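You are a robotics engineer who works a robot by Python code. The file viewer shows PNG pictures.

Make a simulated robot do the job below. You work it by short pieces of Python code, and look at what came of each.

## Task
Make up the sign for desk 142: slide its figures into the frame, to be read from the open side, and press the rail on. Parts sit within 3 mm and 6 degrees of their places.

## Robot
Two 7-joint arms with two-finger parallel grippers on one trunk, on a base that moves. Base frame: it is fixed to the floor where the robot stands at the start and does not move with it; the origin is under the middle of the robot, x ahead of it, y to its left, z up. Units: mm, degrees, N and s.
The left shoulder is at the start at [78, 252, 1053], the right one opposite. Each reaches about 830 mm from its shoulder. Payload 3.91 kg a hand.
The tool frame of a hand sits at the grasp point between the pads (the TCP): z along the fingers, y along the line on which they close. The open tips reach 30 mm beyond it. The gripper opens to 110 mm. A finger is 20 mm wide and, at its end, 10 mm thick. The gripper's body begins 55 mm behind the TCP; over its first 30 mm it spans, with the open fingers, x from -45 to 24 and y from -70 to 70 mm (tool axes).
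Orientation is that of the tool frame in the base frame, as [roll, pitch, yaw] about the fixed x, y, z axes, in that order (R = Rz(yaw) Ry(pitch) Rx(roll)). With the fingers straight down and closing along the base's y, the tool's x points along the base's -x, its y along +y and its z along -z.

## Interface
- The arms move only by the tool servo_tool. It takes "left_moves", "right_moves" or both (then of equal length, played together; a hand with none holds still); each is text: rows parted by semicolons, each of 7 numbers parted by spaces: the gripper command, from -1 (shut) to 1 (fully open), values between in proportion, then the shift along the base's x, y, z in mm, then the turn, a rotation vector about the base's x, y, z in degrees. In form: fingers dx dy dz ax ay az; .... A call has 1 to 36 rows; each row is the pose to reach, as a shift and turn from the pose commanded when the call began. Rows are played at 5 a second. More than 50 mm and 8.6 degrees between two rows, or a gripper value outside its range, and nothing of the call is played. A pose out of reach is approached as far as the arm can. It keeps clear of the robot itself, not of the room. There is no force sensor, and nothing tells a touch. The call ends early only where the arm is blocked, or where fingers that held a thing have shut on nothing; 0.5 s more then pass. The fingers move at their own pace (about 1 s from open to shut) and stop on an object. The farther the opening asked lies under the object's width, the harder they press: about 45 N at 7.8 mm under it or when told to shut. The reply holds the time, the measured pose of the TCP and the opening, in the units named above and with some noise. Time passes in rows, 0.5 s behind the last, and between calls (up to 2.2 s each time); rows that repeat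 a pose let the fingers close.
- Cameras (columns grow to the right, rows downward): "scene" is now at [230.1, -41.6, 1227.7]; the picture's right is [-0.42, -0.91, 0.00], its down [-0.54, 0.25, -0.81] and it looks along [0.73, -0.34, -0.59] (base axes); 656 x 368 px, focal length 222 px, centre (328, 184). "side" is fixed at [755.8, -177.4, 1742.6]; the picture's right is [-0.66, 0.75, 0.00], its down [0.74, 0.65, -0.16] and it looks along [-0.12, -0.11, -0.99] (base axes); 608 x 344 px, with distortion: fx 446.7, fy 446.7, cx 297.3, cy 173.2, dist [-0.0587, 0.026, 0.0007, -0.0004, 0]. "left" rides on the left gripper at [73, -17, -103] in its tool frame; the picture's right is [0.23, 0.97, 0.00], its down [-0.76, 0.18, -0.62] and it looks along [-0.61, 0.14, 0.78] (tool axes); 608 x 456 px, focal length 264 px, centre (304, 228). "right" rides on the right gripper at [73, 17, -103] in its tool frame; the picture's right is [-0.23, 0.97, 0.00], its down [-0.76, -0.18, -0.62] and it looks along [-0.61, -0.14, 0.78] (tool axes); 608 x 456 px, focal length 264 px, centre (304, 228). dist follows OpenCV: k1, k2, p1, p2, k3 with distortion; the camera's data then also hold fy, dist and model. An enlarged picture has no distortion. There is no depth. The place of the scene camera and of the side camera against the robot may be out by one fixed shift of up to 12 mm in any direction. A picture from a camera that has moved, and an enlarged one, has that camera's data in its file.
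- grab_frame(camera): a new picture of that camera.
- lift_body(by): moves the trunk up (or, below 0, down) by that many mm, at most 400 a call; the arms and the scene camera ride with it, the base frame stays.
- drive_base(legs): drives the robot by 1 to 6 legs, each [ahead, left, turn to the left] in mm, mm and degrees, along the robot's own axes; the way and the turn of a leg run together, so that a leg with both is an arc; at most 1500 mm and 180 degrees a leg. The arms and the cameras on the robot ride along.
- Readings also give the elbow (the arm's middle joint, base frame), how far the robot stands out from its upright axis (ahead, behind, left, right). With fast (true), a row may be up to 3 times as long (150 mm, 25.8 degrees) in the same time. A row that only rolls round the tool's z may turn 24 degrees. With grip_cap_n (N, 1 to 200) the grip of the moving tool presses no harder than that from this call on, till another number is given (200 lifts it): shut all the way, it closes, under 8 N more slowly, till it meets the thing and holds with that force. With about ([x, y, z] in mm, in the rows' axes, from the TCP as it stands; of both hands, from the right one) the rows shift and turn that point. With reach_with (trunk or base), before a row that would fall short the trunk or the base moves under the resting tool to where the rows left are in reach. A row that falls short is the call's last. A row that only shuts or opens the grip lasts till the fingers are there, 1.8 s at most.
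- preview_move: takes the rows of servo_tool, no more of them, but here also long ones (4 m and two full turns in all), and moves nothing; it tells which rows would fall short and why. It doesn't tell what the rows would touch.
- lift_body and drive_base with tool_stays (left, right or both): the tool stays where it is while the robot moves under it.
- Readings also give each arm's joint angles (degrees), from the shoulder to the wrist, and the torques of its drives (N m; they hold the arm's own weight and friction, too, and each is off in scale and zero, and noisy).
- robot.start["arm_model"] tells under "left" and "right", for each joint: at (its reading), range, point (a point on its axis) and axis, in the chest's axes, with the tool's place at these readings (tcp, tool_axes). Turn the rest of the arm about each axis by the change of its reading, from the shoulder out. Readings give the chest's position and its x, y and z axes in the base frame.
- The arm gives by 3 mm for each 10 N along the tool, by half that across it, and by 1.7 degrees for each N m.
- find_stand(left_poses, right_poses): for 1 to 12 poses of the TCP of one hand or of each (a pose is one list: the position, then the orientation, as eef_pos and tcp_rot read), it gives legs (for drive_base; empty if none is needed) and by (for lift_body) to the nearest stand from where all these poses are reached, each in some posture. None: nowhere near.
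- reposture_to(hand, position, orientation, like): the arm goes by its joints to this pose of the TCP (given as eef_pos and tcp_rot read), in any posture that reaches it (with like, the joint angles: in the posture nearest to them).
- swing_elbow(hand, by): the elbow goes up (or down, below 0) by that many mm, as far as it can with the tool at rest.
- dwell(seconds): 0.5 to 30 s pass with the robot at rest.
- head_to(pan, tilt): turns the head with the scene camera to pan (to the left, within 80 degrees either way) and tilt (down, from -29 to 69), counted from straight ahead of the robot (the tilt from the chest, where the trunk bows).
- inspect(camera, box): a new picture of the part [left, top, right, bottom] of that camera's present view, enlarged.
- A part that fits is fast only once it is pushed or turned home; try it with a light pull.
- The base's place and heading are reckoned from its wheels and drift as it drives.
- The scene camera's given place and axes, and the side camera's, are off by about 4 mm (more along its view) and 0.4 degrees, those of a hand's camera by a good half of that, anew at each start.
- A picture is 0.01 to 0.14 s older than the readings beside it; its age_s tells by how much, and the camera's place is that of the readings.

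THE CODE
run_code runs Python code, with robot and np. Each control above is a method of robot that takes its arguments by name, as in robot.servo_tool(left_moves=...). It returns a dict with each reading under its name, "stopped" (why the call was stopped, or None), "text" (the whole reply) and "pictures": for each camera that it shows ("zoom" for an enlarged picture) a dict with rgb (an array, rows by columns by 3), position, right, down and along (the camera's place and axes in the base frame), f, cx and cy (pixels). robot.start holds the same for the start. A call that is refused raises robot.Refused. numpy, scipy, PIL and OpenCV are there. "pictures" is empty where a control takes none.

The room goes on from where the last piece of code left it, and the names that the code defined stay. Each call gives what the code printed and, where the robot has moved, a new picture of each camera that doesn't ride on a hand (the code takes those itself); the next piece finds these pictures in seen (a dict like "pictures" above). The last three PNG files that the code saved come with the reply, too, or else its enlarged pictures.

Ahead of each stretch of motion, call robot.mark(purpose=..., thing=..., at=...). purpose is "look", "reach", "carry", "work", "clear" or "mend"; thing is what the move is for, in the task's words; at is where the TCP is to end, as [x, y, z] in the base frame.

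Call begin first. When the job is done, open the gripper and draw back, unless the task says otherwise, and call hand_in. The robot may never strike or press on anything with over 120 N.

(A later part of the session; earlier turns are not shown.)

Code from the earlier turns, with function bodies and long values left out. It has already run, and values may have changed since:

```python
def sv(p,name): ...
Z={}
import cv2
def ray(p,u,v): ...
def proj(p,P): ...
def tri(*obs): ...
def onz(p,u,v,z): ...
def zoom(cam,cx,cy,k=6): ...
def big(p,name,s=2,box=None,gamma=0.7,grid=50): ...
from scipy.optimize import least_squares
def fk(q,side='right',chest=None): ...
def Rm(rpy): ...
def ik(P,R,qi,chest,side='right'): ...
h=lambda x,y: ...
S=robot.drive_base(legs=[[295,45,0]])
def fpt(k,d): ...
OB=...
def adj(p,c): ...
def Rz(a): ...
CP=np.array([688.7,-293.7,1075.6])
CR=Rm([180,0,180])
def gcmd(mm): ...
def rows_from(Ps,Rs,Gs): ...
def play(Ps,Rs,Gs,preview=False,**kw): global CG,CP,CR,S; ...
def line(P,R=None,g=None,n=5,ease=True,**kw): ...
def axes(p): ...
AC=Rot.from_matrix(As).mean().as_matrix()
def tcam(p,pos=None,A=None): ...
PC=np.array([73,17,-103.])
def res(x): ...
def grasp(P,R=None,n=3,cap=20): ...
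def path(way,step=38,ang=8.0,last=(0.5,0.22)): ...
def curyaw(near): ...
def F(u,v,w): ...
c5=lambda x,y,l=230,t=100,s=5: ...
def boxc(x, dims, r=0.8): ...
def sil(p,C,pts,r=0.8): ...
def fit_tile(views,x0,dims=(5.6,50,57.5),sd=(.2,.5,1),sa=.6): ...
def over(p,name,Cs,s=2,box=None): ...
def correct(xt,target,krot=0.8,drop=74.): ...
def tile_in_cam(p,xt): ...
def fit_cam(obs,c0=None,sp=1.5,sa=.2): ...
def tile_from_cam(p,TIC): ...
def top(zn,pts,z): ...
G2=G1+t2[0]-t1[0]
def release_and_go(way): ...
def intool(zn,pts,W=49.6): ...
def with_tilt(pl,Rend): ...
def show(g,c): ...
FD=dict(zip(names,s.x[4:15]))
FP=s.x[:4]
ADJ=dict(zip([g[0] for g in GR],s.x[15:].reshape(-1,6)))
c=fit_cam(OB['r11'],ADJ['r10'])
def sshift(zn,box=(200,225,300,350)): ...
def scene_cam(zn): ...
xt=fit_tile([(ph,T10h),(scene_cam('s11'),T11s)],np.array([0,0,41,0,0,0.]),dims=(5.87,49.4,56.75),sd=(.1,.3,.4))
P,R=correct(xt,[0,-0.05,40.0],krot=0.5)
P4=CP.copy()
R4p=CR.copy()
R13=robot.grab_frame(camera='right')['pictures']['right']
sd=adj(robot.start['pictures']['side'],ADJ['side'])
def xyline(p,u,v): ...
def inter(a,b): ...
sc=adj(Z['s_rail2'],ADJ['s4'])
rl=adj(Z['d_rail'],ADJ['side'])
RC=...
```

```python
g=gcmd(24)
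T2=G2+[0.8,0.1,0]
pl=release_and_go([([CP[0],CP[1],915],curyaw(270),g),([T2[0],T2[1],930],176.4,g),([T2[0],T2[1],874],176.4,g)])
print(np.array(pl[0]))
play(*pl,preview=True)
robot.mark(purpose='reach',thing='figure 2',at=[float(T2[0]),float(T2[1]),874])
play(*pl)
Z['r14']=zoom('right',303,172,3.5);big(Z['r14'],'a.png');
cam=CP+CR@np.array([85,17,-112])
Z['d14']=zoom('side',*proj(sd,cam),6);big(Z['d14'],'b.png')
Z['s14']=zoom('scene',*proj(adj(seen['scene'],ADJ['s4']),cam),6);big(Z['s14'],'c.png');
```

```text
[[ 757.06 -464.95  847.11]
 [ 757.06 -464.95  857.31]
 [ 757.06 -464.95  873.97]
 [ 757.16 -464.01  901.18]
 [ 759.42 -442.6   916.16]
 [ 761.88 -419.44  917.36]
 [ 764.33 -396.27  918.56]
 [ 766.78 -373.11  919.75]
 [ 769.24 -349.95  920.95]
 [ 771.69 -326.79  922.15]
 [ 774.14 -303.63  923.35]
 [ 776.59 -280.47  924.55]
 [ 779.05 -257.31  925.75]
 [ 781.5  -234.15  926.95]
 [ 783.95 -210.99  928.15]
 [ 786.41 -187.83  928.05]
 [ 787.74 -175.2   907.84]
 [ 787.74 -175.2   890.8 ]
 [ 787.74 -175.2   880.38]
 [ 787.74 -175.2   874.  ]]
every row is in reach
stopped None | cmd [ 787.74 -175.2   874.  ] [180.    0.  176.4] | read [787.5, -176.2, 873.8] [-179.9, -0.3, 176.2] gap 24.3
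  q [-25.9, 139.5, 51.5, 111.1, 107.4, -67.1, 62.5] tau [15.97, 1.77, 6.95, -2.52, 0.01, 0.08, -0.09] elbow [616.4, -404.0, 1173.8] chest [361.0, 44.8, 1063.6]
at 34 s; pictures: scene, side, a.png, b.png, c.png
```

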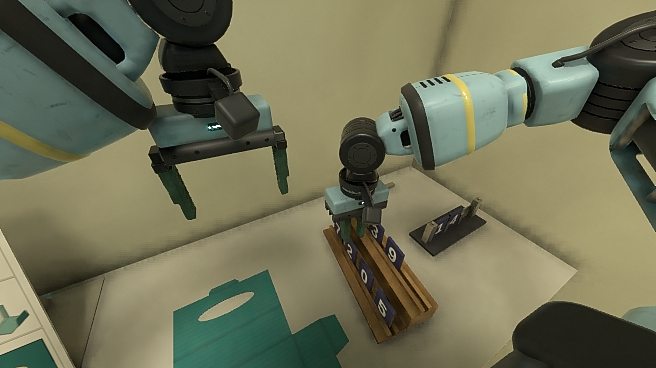

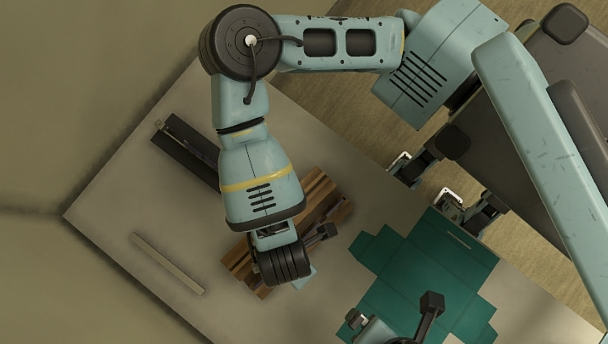

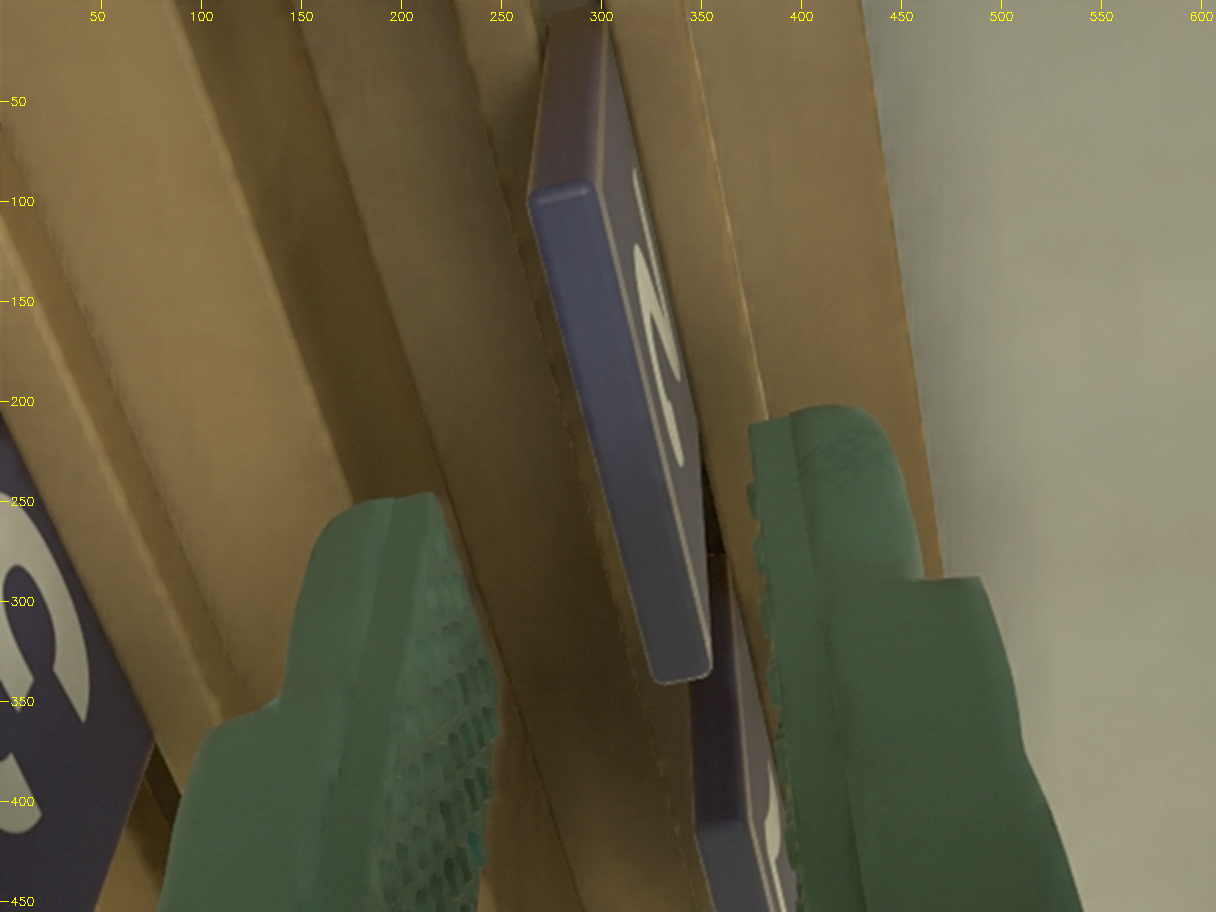

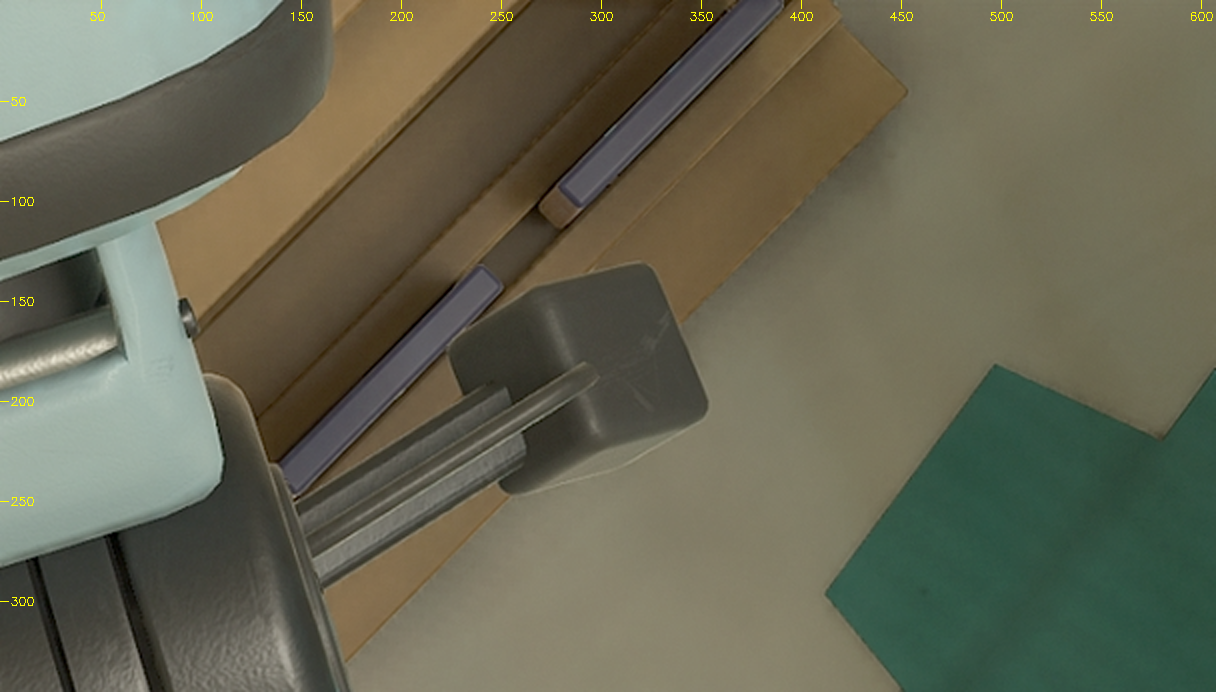

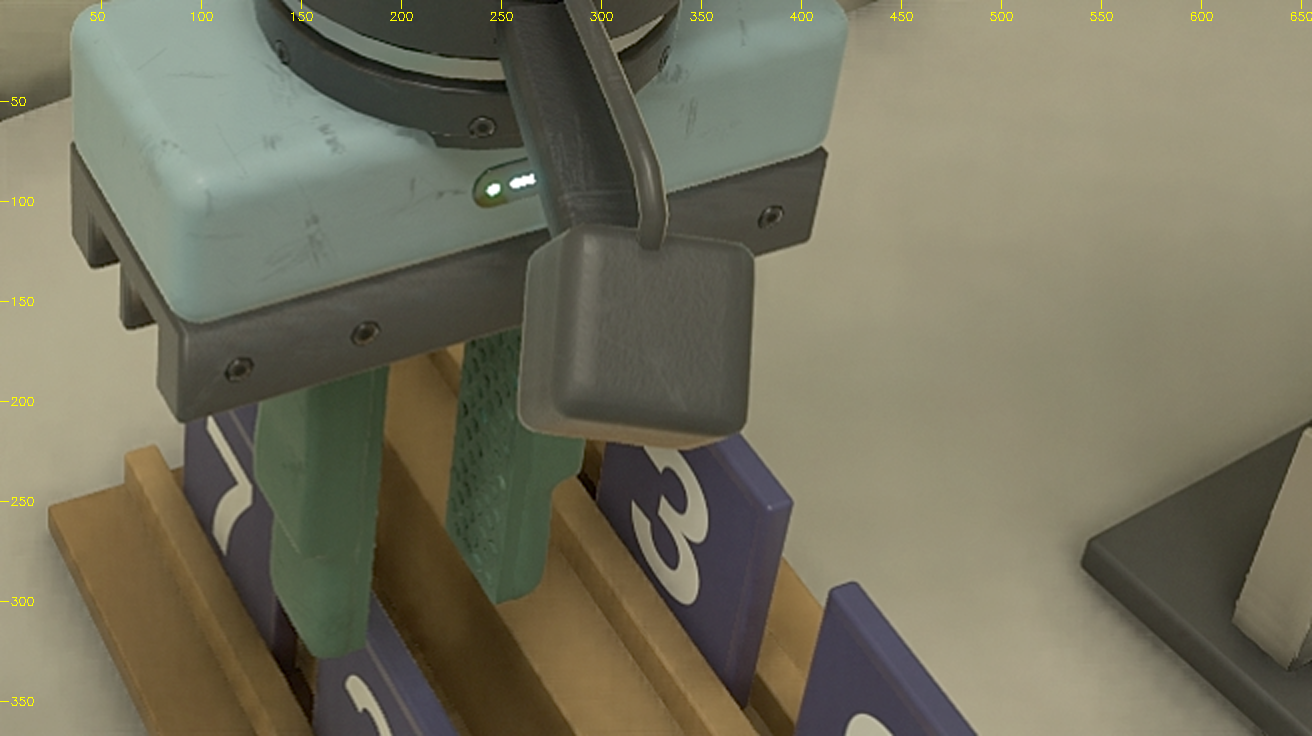

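```python
print('camera corner in tool',CR.T@(onz(adj(Z['d14'],ADJ['side']),648/2,264/2,985)-CP))
a2=intool('r14',[(528,194),(594,179),(714,675),(653,687)])
d=CR@(np.array([a2[0]+1.5,a2[1]+0.4,a2[2]-17]));print(d)
assert abs(d[0])<3 and abs(d[1])<3 and -33<d[2]<-27
G=CP+d;G[2]=0.5*(G[2]+843.6)
robot.mark(purpose='reach',thing='figure 2',at=[float(v) for v in G])
grasp(G)
Z['r15']=zoom('right',300,175,3);big(Z['r15'],'a.png');
```

```text
camera corner in tool [  97.07   13.68 -111.  ]
[-1.31  0.64 48.58] yaw 0.2
[ -0.12   1.05 -31.58]
stopped None | cmd [ 787.62 -174.15  843.01] [180.    0.  176.4] | read [786.6, -175.7, 843.6] [-179.8, 0.1, 176.2] gap 4.7
  q [-31.5, 138.7, 53.3, 111.4, 101.8, -66.1, 65.0] tau [15.8, 1.25, 7.18, -1.76, 0.13, 0.07, -0.09] elbow [623.3, -411.2, 1153.0] chest [361.6, 45.2, 1063.9]
at 36 s; pictures: scene, side, a.png
```

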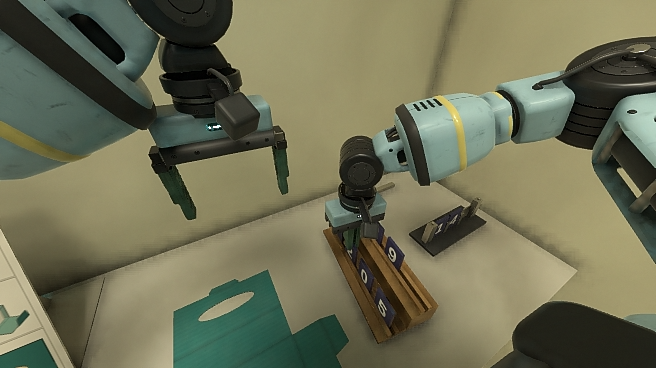

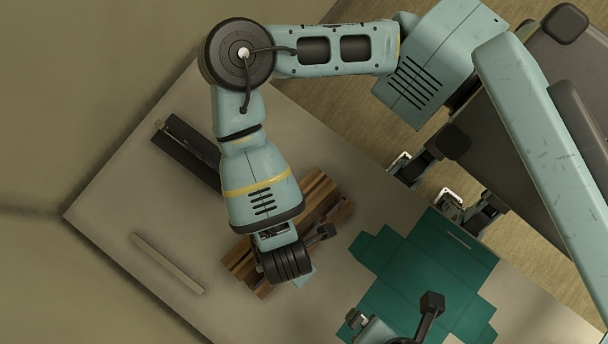

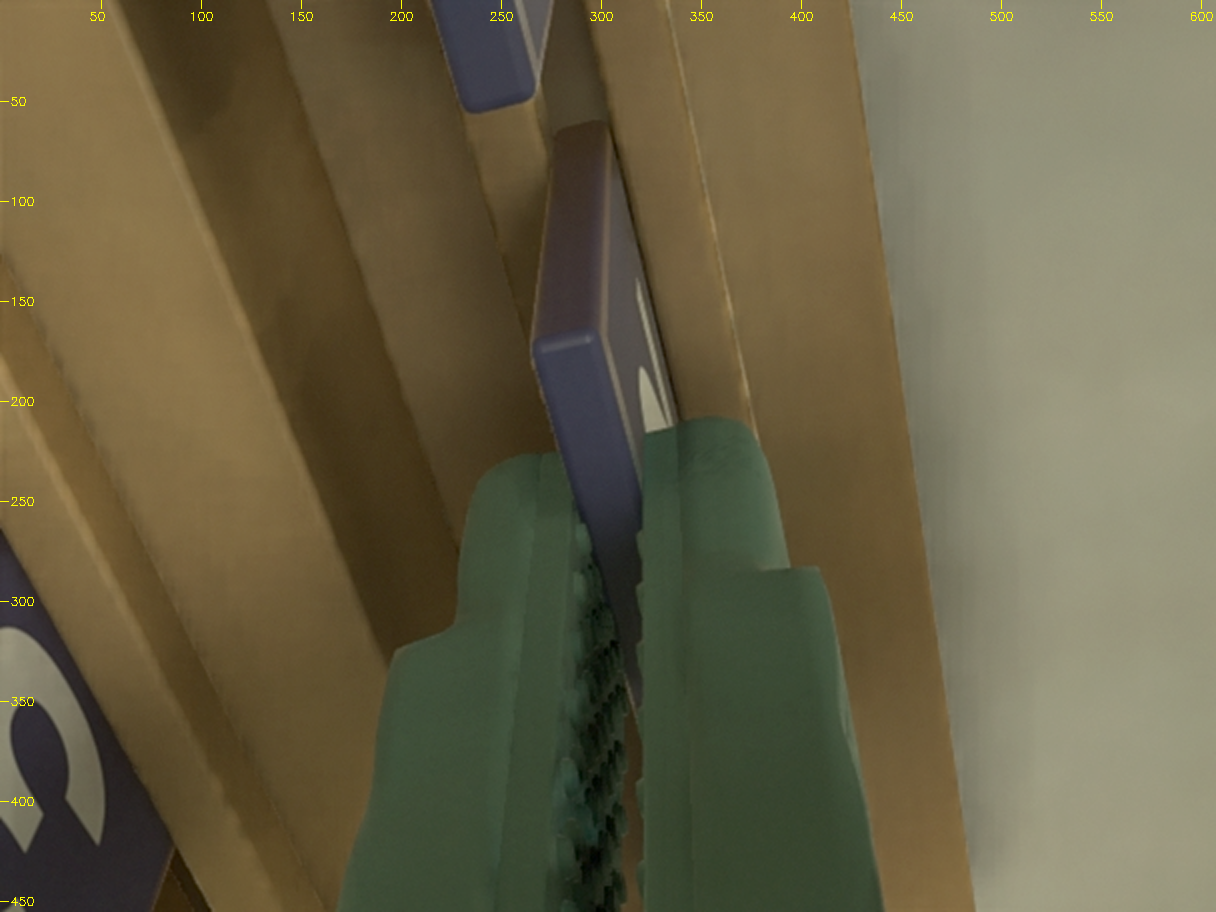

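```python
RP=R4p; YP=360+np.degrees(np.arctan2(RP[1,0],RP[0,0]))
H=P4+Rz(FP[3])@np.array([0,-55.9+0.9+2.7,0]);H[2]=892.5
pl=with_tilt(path([([CP[0],CP[1],970],176.4,-1),([H[0],H[1],945],YP,-1),(H,YP,-1)]),RP)
print(np.array(pl[0]));play(*pl,preview=True)
robot.mark(purpose='carry',thing='figure 2',at=[float(v) for v in H])
play(*pl)
Z['r16']=zoom('right',300,125,5);big(Z['r16'],'a.png')
Z['s16']=zoom('scene',440,215,6);big(Z['s16'],'c.png',s=5,box=[360,30,620,230],grid=10);
Z['d16']=zoom('side',185,145,6);big(Z['d16'],'b.png');
```

```text
[[ 787.62 -174.15  853.  ]
 [ 787.62 -174.15  869.07]
 [ 787.62 -174.15  895.12]
 [ 787.62 -174.15  931.31]
 [ 787.07 -181.42  965.51]
 [ 785.03 -208.25  967.51]
 [ 782.99 -235.08  965.56]
 [ 780.95 -261.91  963.6 ]
 [ 778.91 -288.75  961.65]
 [ 776.87 -315.58  959.69]
 [ 774.84 -342.41  957.73]
 [ 772.8  -369.24  955.78]
 [ 770.76 -396.07  953.82]
 [ 768.72 -422.9   951.86]
 [ 766.68 -449.73  949.91]
 [ 764.64 -476.56  947.95]
 [ 762.6  -503.4   945.02]
 [ 761.57 -516.98  925.01]
 [ 761.56 -517.05  908.74]
 [ 761.56 -517.05  898.7 ]
 [ 761.56 -517.05  892.5 ]]
every row is in reach
stopped None | cmd [ 761.56 -517.05  892.5 ] [-179.53    0.27  -85.02] | read [760.2, -518.4, 893.4] [-179.4, 0.3, -85.3] gap 5.3
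  q [-19.4, 99.6, 51.7, 90.4, 96.2, -88.5, -86.7] tau [10.1, 8.7, 8.05, -1.08, 0.06, 0.07, -0.09] elbow [450.3, -529.0, 1088.7] chest [361.0, 44.4, 1063.0]
at 41 s; pictures: scene, side, a.png, c.png, b.png
```

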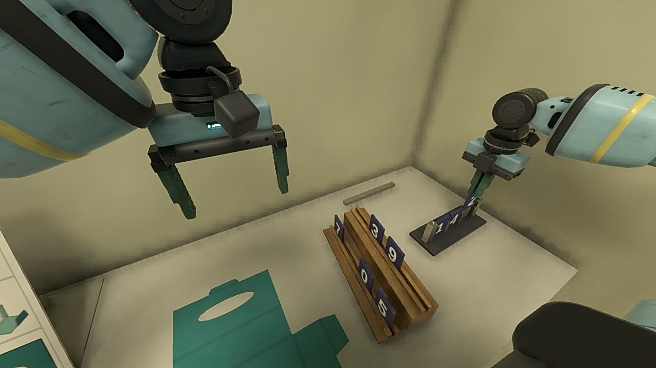

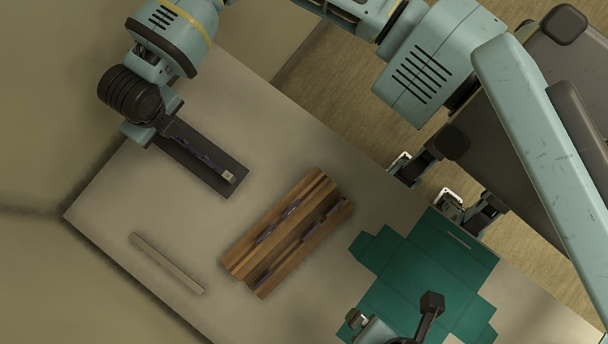

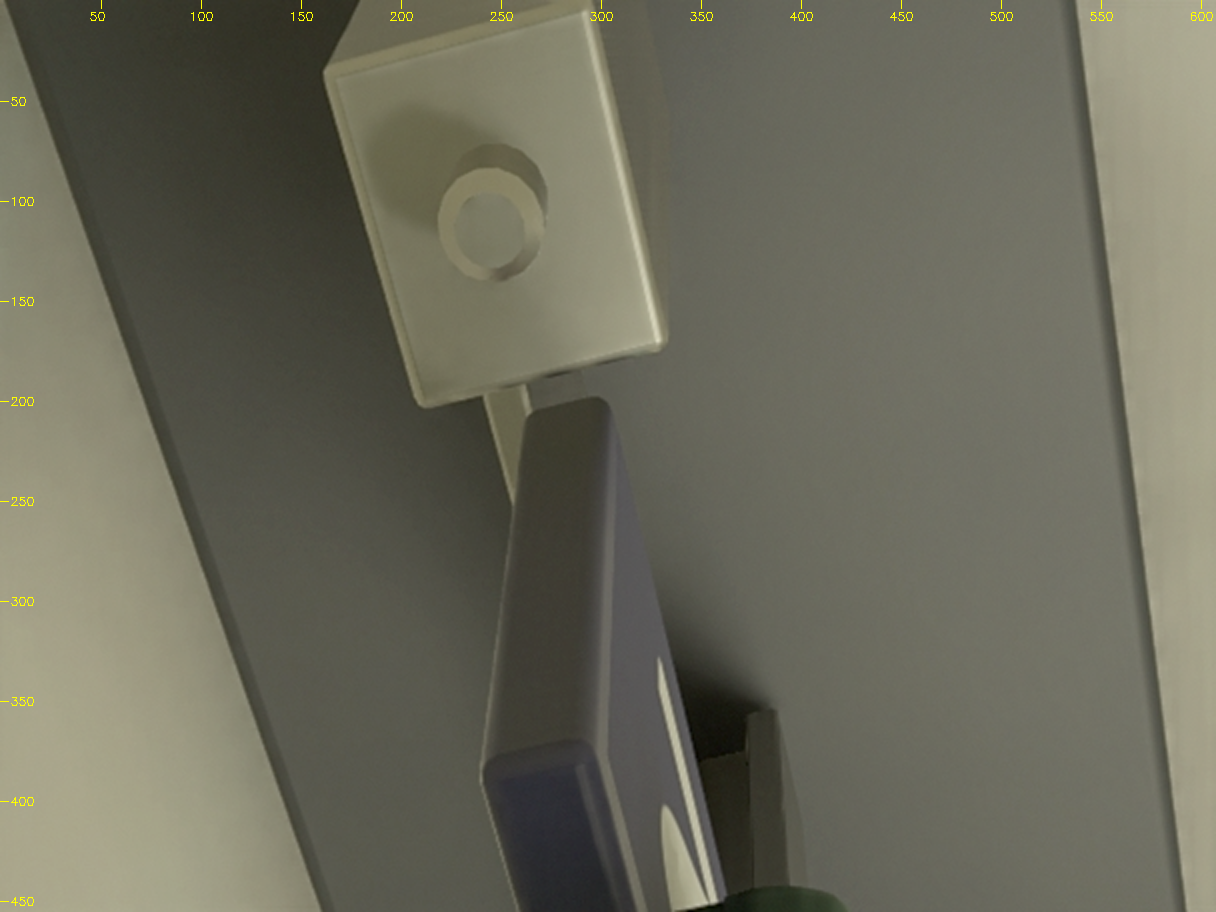

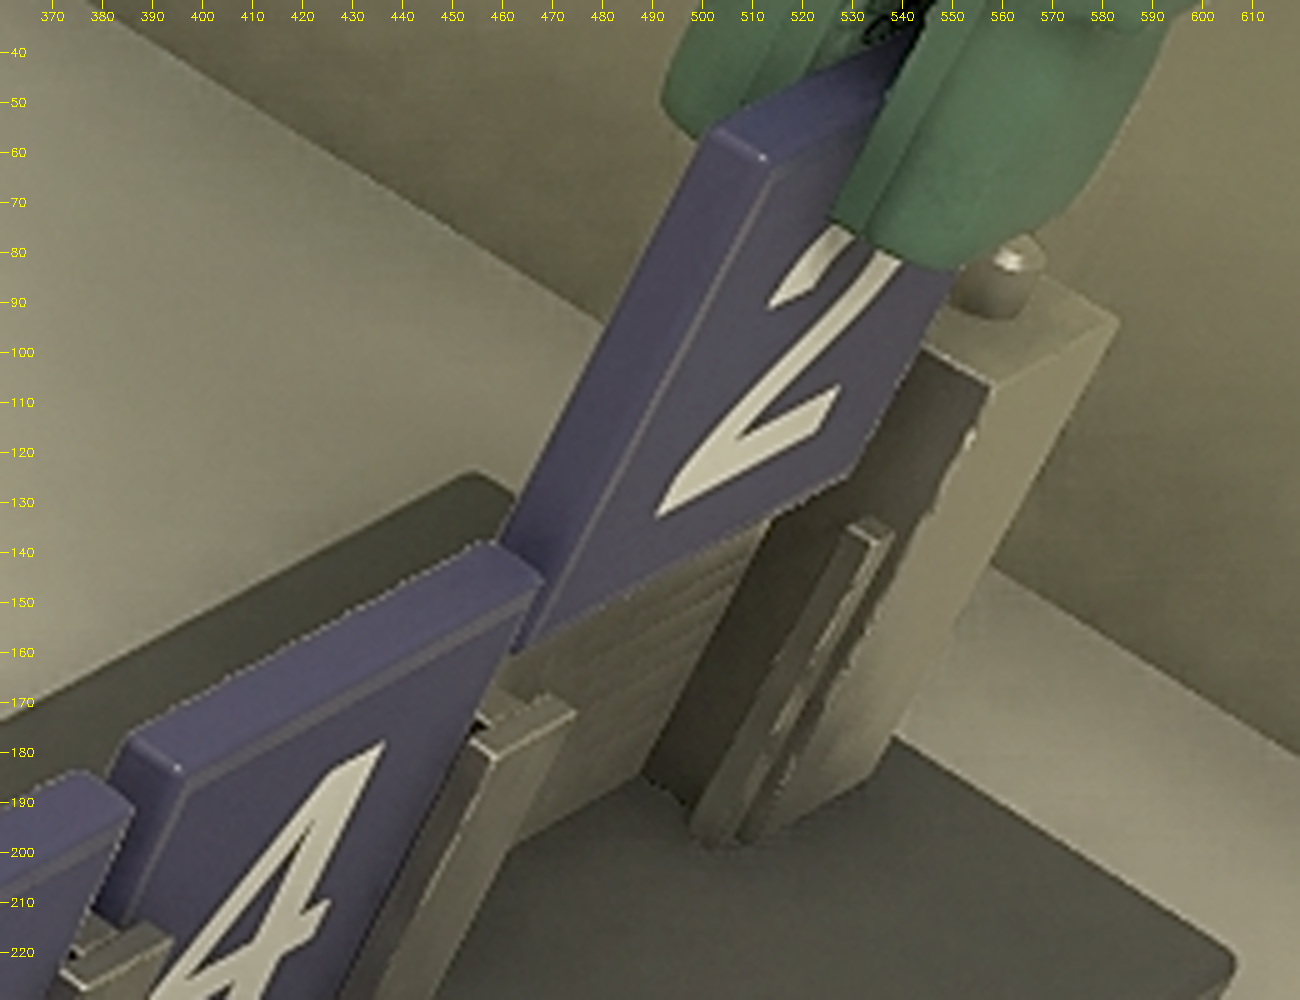

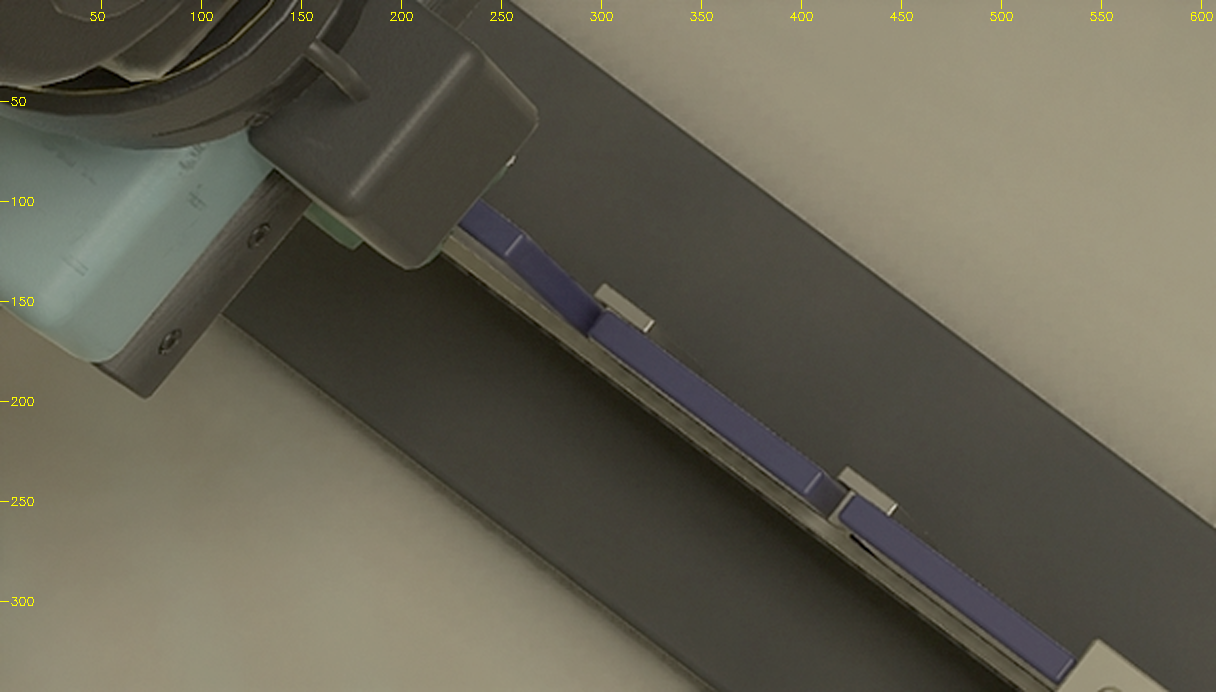

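```python
def gray(p): return cv2.cvtColor(np.asarray(p['rgb']).astype('uint8'),cv2.COLOR_RGB2GRAY).astype('float32')
def base_edges(zn):
    G=cv2.GaussianBlur(gray(Z[zn]),(0,0),1.0);out={'back':[],'front':[]}
    for v in (20,230,440):
        d=np.gradient(G[v])
        for k,(a,b),sg in(('back',(3,190),-1),('front',(500,604),1)):
            e=sg*d[a:b];i=np.argmax(e)
            if 0<i<len(e)-1 and e[i]>5: out[k].append(((a+i+.5*(e[i-1]-e[i+1])/(e[i-1]-2*e[i]+e[i+1])+.5)*2,(v+.5)*2))
    return out
def loc(P): return Rz(FP[3]).T@(P-FP[:3])
ADJ['r11']=c;U={'back':[],'front':[]}
for g in['r4','r5','r6','r10','r11']:
    e=base_edges(g);p=adj(Z[g],ADJ[g])
    for k in e:U[k]+=[loc(onz(p,x/2,y/2,FP[2]-(1 if k=='back' else 8)))[0] for x,y in e[k]]
print({k:np.array(v) for k,v in U.items()});UB={k:np.median(v) for k,v in U.items()}
def fit_cam2(obs,lines,c0,sp=1.2,sa=.2):
    def f(c):
        o=list((c-c0)[:3]/sp)+list((c-c0)[3:]/sa)
        for zn,pts in obs:
            p=adj(Z[zn],c)
            for k,uv in pts.items(): o+=list((proj(p,F(*fpt(k,FD)))-np.array(uv)/2)/.7)
        for zn,u,w,pts in lines:
            p=adj(Z[zn],c);o+=[(loc(onz(p,x/2,y/2,FP[2]+w))[0]-u)/.12 for x,y in pts]
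        return np.array(o)
    s=least_squares(f,c0);print('cam',s.x,'res',s.fun.round(1));return s.x
def blines(zn):
    e=base_edges(zn);return [(zn,UB['back'],-1,e['back']),(zn,UB['front'],-8,e['front'])]
OB['r16']=[('r16',{'PR:fr':(322,67),'PR:fl':(419,410),'PR:nl':(667,349),'T2:mr0':(747,715),'T2:nr0':(777,707)})]
g2=FD['gap']/2
c=fit_cam2(OB['r16'],blines('r16')+[('r16',g2+FD['wall'],FD['hw'],[(484,400),(510,497)]),('r16',g2,FD['hw'],[(528,392)])],ADJ['r10']);ADJ['r16']=c
ph=adj(Z['r16'],c)
T16h=[(524,440),(503,590),(482,750),(548,406),(588,396.5),(630,472),(678,686),(724,888),(485,805),(514,905)]
T16s=[c5(*k,360,30) for k in [(692,157),(600,332),(505,525),(738,108),(810,73),(880,40),(535,645),(680,566),(830,483),(858,455),(900,372),(945,282)]]
xt=fit_tile([(ph,T16h),(scene_cam('s16'),T16s)],np.array([0,-53,44,0,0,0.]),dims=(5.85,49.3,56.75),sd=(.1,.3,.3))
TIC=tile_in_cam(ph,xt);print(PC+AC@TIC[0])
print('pin',loc(onz(ph,490/2,230/2,FP[2]+64)),loc(onz(ph,438/2,224/2,FP[2]+63)),loc(onz(ph,544/2,224/2,FP[2]+63)))
print([ (loc(X),e) for X,e in [tri((ph,490/2,230/2),(scene_cam('s4'),1120/2,162/2))]])
```

```text
{'back': array([39.57, 39.6 , 39.61, 39.66, 39.68, 39.64, 39.74, 39.66, 39.63, 39.47, 39.53, 39.61]), 'front': array([-40.38, -40.4 , -40.41, -40.34, -40.33, -40.26, -40.29, -40.22, -40.13, -40.41, -40.43, -40.44, -40.34, -40.26, -40.16])}
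cam [-0.09 -1.5   0.52 -0.16 -0.32 -0.01] res [-0.2 -0.3 -0.6 -0.3 -0.6 -0.2  0.8  1.7  0.4 -0.9 -1.  -1.  -1.6 -0.2 -0.4  0.4 -0.2 -0.3 -0.4  0.6  0.7  0.7  0.4  0.5 -0.3]
scene shift [ 0.96 -1.11]
tile [  0.37 -51.79  45.64  -0.24  -0.22  -0.49   5.8   49.19  56.94] 
  sd [0.06 0.16 0.3  0.22 0.1  0.13 0.07 0.27 0.26] res [-0.5 -0.4  0.6 -0.4 -0.4 -0.8 -0.1  0.1 -0.6  0.4  0.3  1.6  0.3 -0.4  0.1 -0.  -1.5  0.2  0.4  0.8  0.4 -0.2 -0.3 -0.3 -0.7 -1.5 -1.9 -2.5]
[-0.89 -0.2  75.51]
pin [  0.09 -91.38  64.  ] [  3.02 -92.15  63.  ] [ -2.87 -90.76  63.  ]
scene shift [0. 0.]
[(array([  0.11, -91.41,  64.22]), array([0.05, 0.05]))]
at 41 s; pictures: none, as the robot has not moved
```

```python
P,R=correct(xt,[0,-55.7,41.2],krot=0.6)
robot.mark(purpose='carry',thing='figure 2',at=[float(v) for v in P])
line(P,R,n=2)
Z['r17']=zoom('right',300,125,5);big(Z['r17'],'a.png')
Z['s17']=zoom('scene',440,215,6);big(Z['s17'],'c.png',s=5,box=[360,30,620,230],grid=10);
```

```text
stopped None | cmd [ 761.72 -521.15  888.06] [-179.66    0.41  -84.73] | read [761.3, -521.9, 889.1] [-179.5, 0.3, -84.9] gap 5.3
  q [-19.8, 99.5, 51.4, 89.8, 96.1, -87.9, -87.9] tau [10.61, 8.83, 8.22, -0.92, 0.02, 0.07, -0.06] elbow [449.7, -529.5, 1085.3] chest [360.9, 44.4, 1063.0]
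at 42 s; pictures: scene, side, a.png, c.png
```

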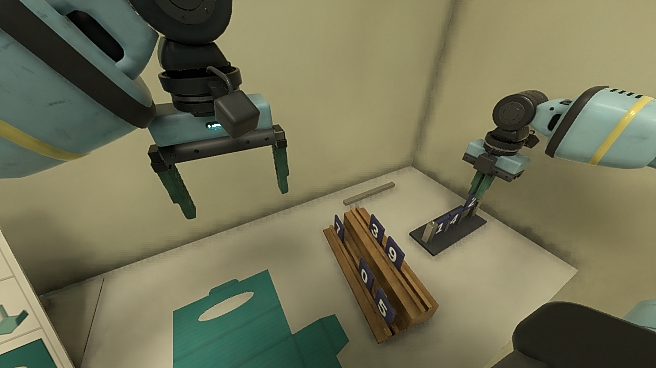

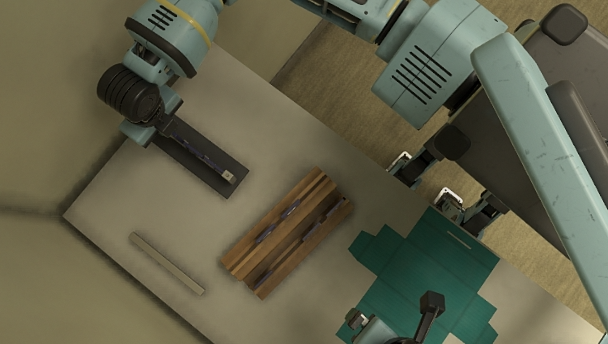

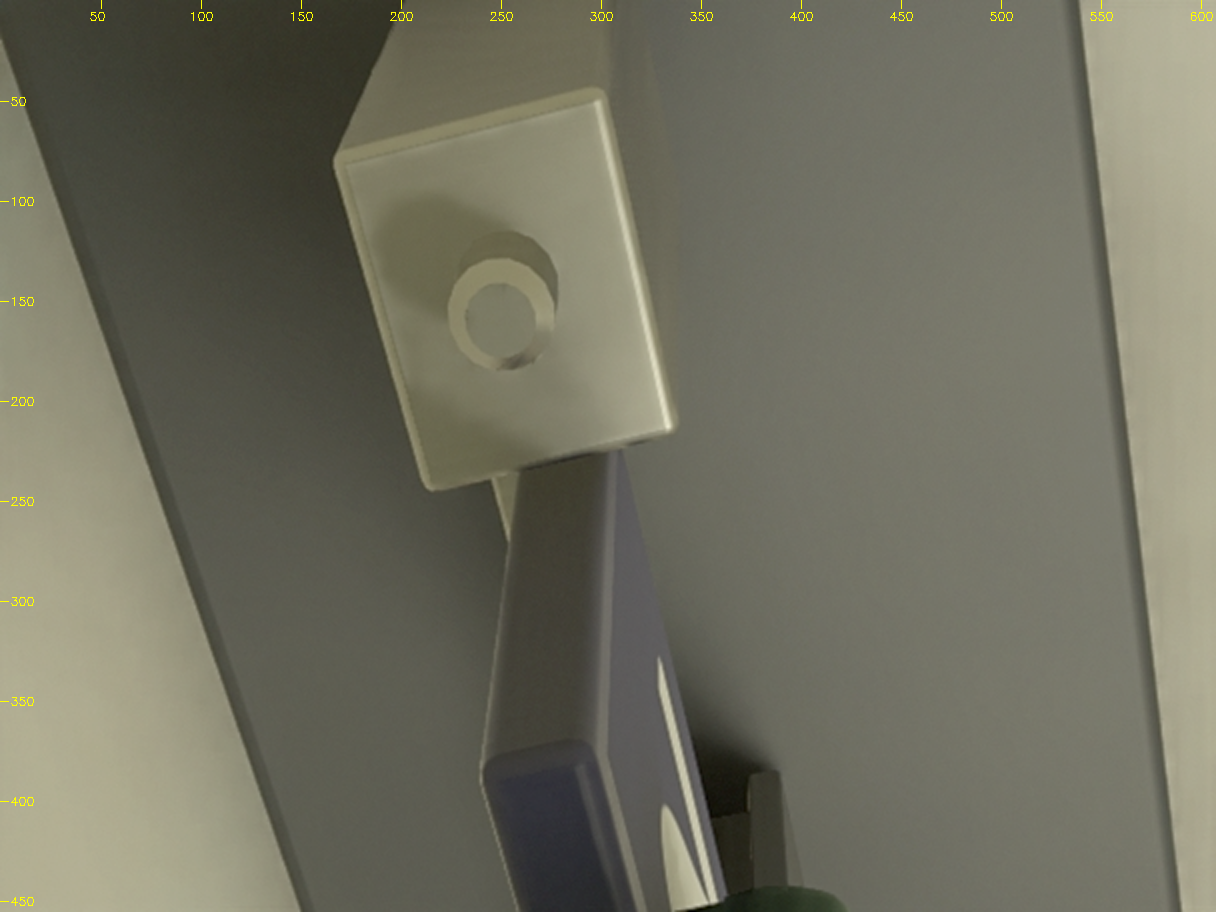

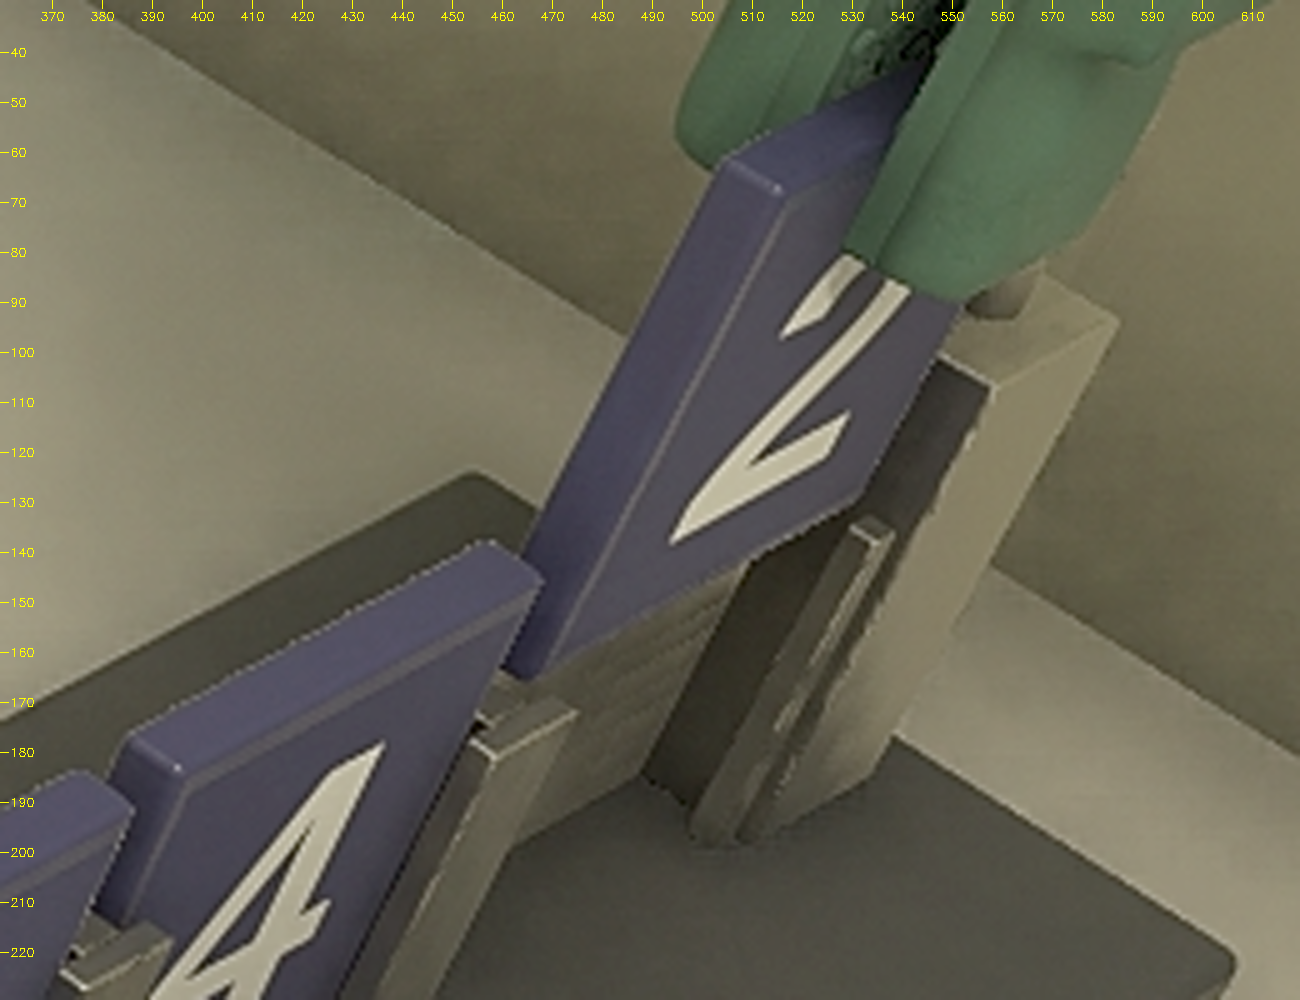

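```python
OB['r17']=[('r17',{'PR:fr':(332,156),'PR:fl':(427,493),'PR:nl':(678,432),'PR:nr':(604,87),'T2:mr0':(749,776),'T2:nr0':(780,768)})]
c=fit_cam2(OB['r17'],blines('r17')+[('r17',g2+FD['wall'],FD['hw'],[(493,484),(507,537)])],ADJ['r16']);ADJ['r17']=c
ph=adj(Z['r17'],c)
T17s=[c5(*k,360,30) for k in [(706,188),(615,363),(524,545),(752,140),(825,105),(895,72),(548,672),(690,594),(842,508),(871,480),(915,396),(955,318),(510,675)]]
xt=fit_tile([(ph,T16h),(scene_cam('s17'),T17s)],np.array([0,-56,41,0,0,0.]),dims=(5.85,49.3,56.75),sd=(.1,.3,.3))
print(tile_from_cam(ph,TIC))
```

```text
cam [ 0.57 -0.77  0.41 -0.16 -0.19 -0.02] res [ 0.5  0.6 -0.1  0.   0.7 -0.   1.4 -0.3  0.7 -0.7 -0.9  1.2 -2.   0.1 -1.  -0.4 -0.4  0.4 -0.3 -0.4  0.4  0.6  0.7  0.8  0.7]
scene shift [ 1.   -1.14]
tile [ -0.01 -55.42  40.87  -0.19  -0.15  -0.04   5.83  49.15  56.87] 
  sd [0.06 0.14 0.24 0.22 0.1  0.13 0.07 0.26 0.25] res [-0.2 -0.5  0.4 -0.3 -0.2 -0.1 -0.   0.2 -0.6  0.   0.   1.1 -0.2 -0.8  0.7  0.6 -2.  -0.7 -0.2  0.6 -0.2 -1.2 -0.6 -0.1 -0.3  0.2  0.1 -0.2  0.9]
[ -0.02 -55.45  41.15  -0.21  -0.15  -0.03]
at 42 s; pictures: none, as the robot has not moved
```

```python
P,R=correct(xt,[0.1,-55.95,40.4],krot=0.3)
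robot.mark(purpose='work',thing='slide figure 2 into the frame',at=[float(v) for v in P-[0,0,40]])
play([P,P-[0,0,2],P-[0,0,6.5]],[R]*3,[-1]*3)
Z['r18']=zoom('right',300,125,5);big(Z['r18'],'a.png')
Z['s18']=zoom('scene',440,215,6);big(Z['s18'],'c.png',s=5,box=[360,30,620,230],grid=10);
```

```text
stopped None | cmd [ 761.93 -521.74  881.09] [-179.7     0.47  -84.72] | read [761.7, -522.6, 881.1] [-179.9, 0.3, -85.0] gap 5.3
  q [-20.6, 99.9, 50.7, 89.4, 96.2, -86.7, -88.1] tau [10.54, 9.16, 8.16, -1.15, -0.04, 0.37, -0.03] elbow [452.8, -531.0, 1084.4] chest [360.8, 44.4, 1063.0]
at 43 s; pictures: scene, side, a.png, c.png
```

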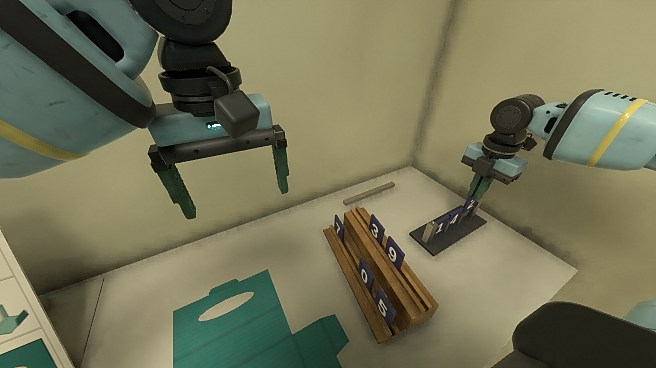

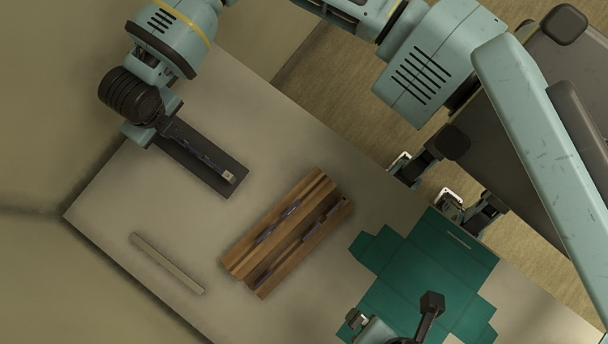

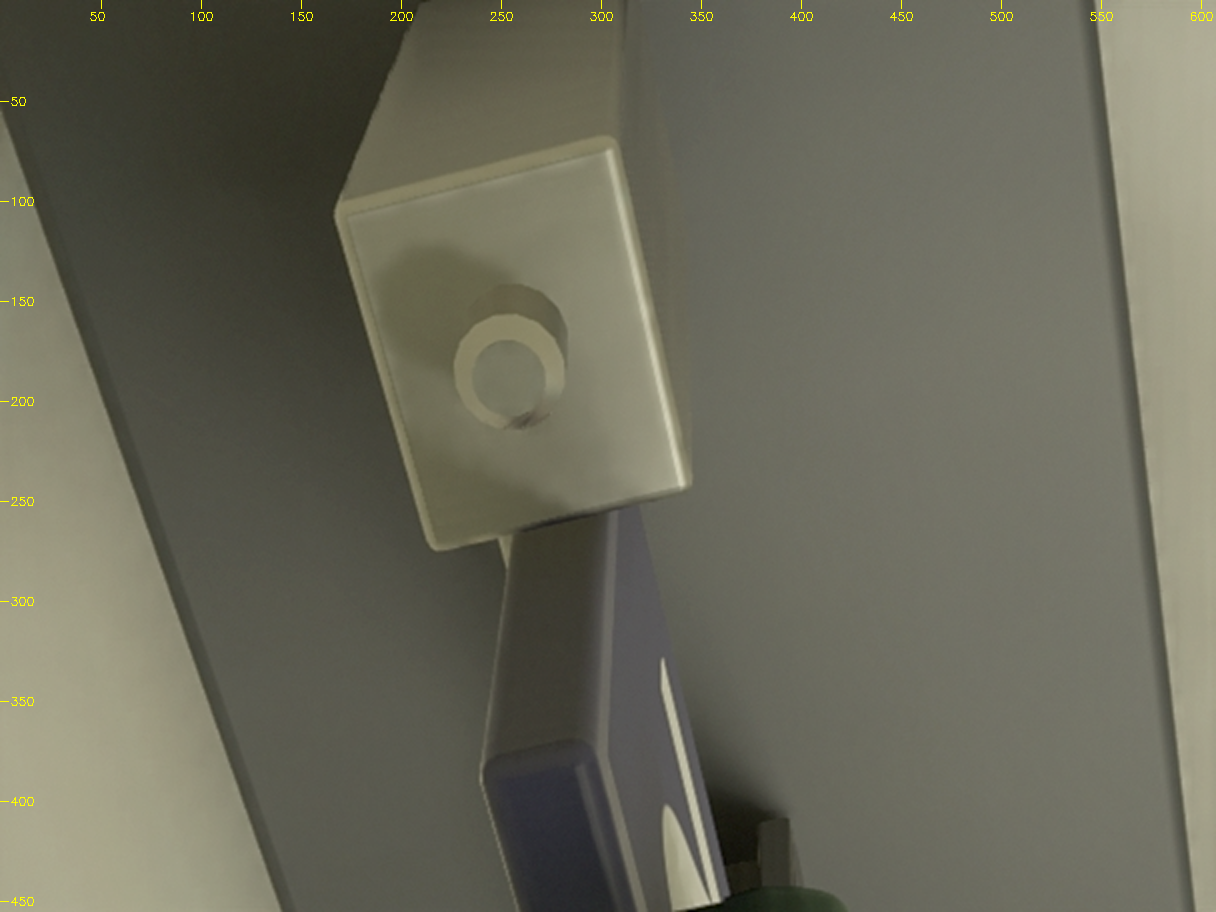

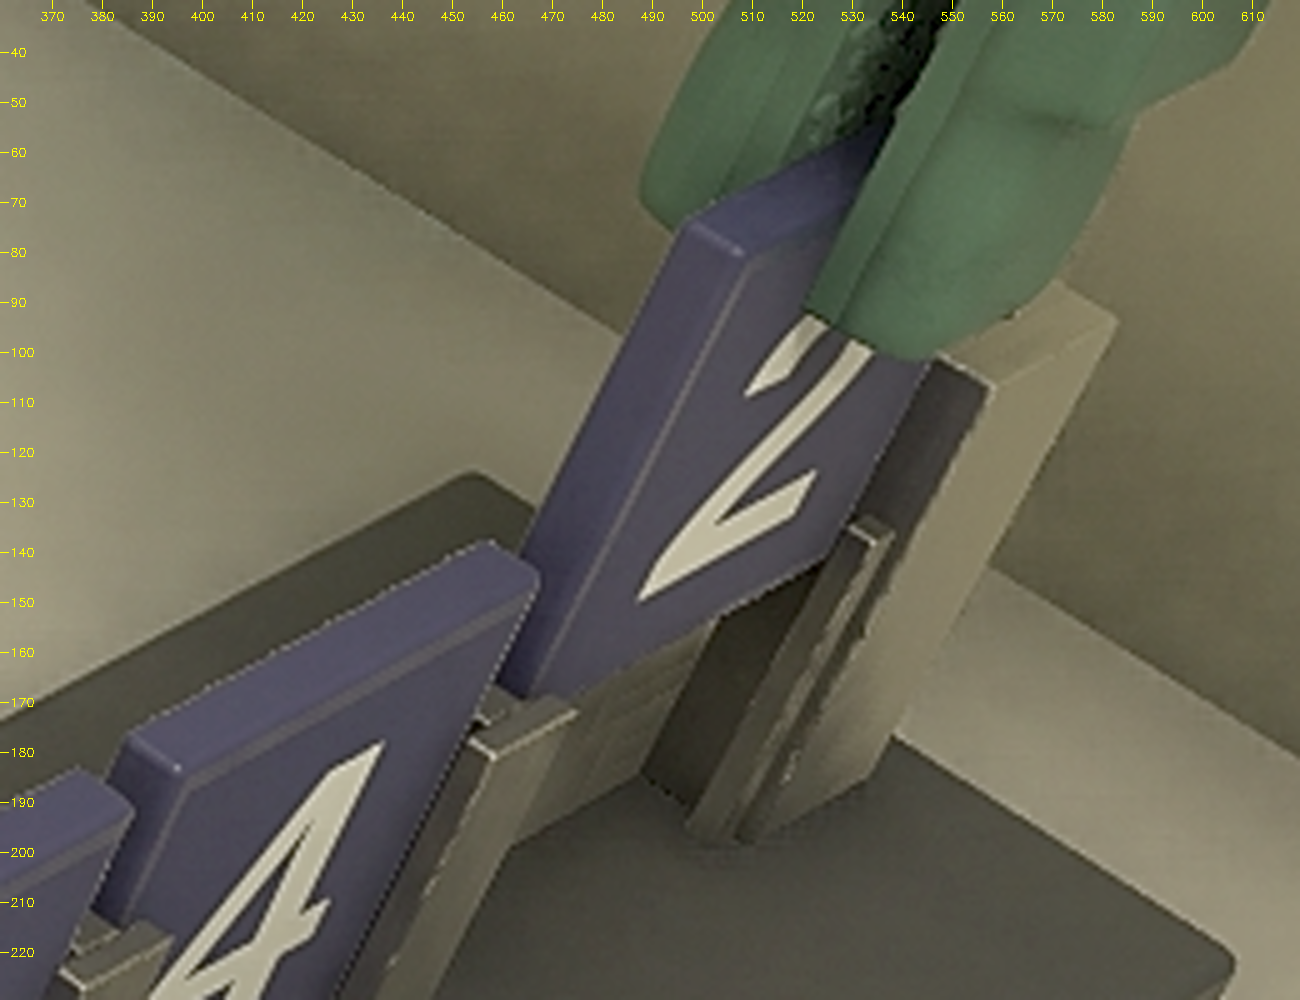

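```python
line(CP+Rz(FP[3])@np.array([-0.5,0,-33.8]),n=7)
P2=CP.copy();R2p=CR.copy()
Z['s19']=zoom('scene',440,215,6);big(Z['s19'],'c.png')
RCp=np.array([r[0] for r in RC]);rc=RCp.mean(0);d=RCp[2]+RCp[3]-RCp[0]-RCp[1];ry=np.degrees(np.arctan2(d[1],d[0]))
print('rail',rc,ry,np.linalg.norm(d)/2)
g=gcmd(40)
pl=release_and_go([([CP[0],CP[1],900],curyaw(270),g),([rc[0]-1,rc[1]+1,890],ry+180,g),([rc[0]-1,rc[1]+1,793],ry+180,g)])
play(*pl,preview=True)
ch=(np.array(S['chest position']),np.array(S['chest axes']).T)
print(ik(np.array([rc[0],rc[1],793]),Rm([180,0,ry+180]),np.array(S['right_joint angles']),ch))
```

```text
stopped None | cmd [ 761.43 -521.78  847.29] [-179.7     0.47  -84.72] | read [759.7, -521.9, 846.4] [-179.6, 0.3, -84.8] gap 5.3
  q [-23.6, 99.9, 48.4, 89.6, 95.9, -81.3, -88.1] tau [10.53, 8.11, 8.27, -1.2, 0.04, 0.11, -0.04] elbow [452.4, -530.3, 1078.8] chest [361.0, 44.4, 1063.0]
rail [ 973.69 -355.9   774.07] 94.40449993187313 200.09139766398573
every row is in reach
(array([-56.38, 147.  ,  69.02,  42.44, 105.9 , -76.77, -87.04]), np.float64(0.04623077350814437))
at 44 s; pictures: scene, side, c.png
```

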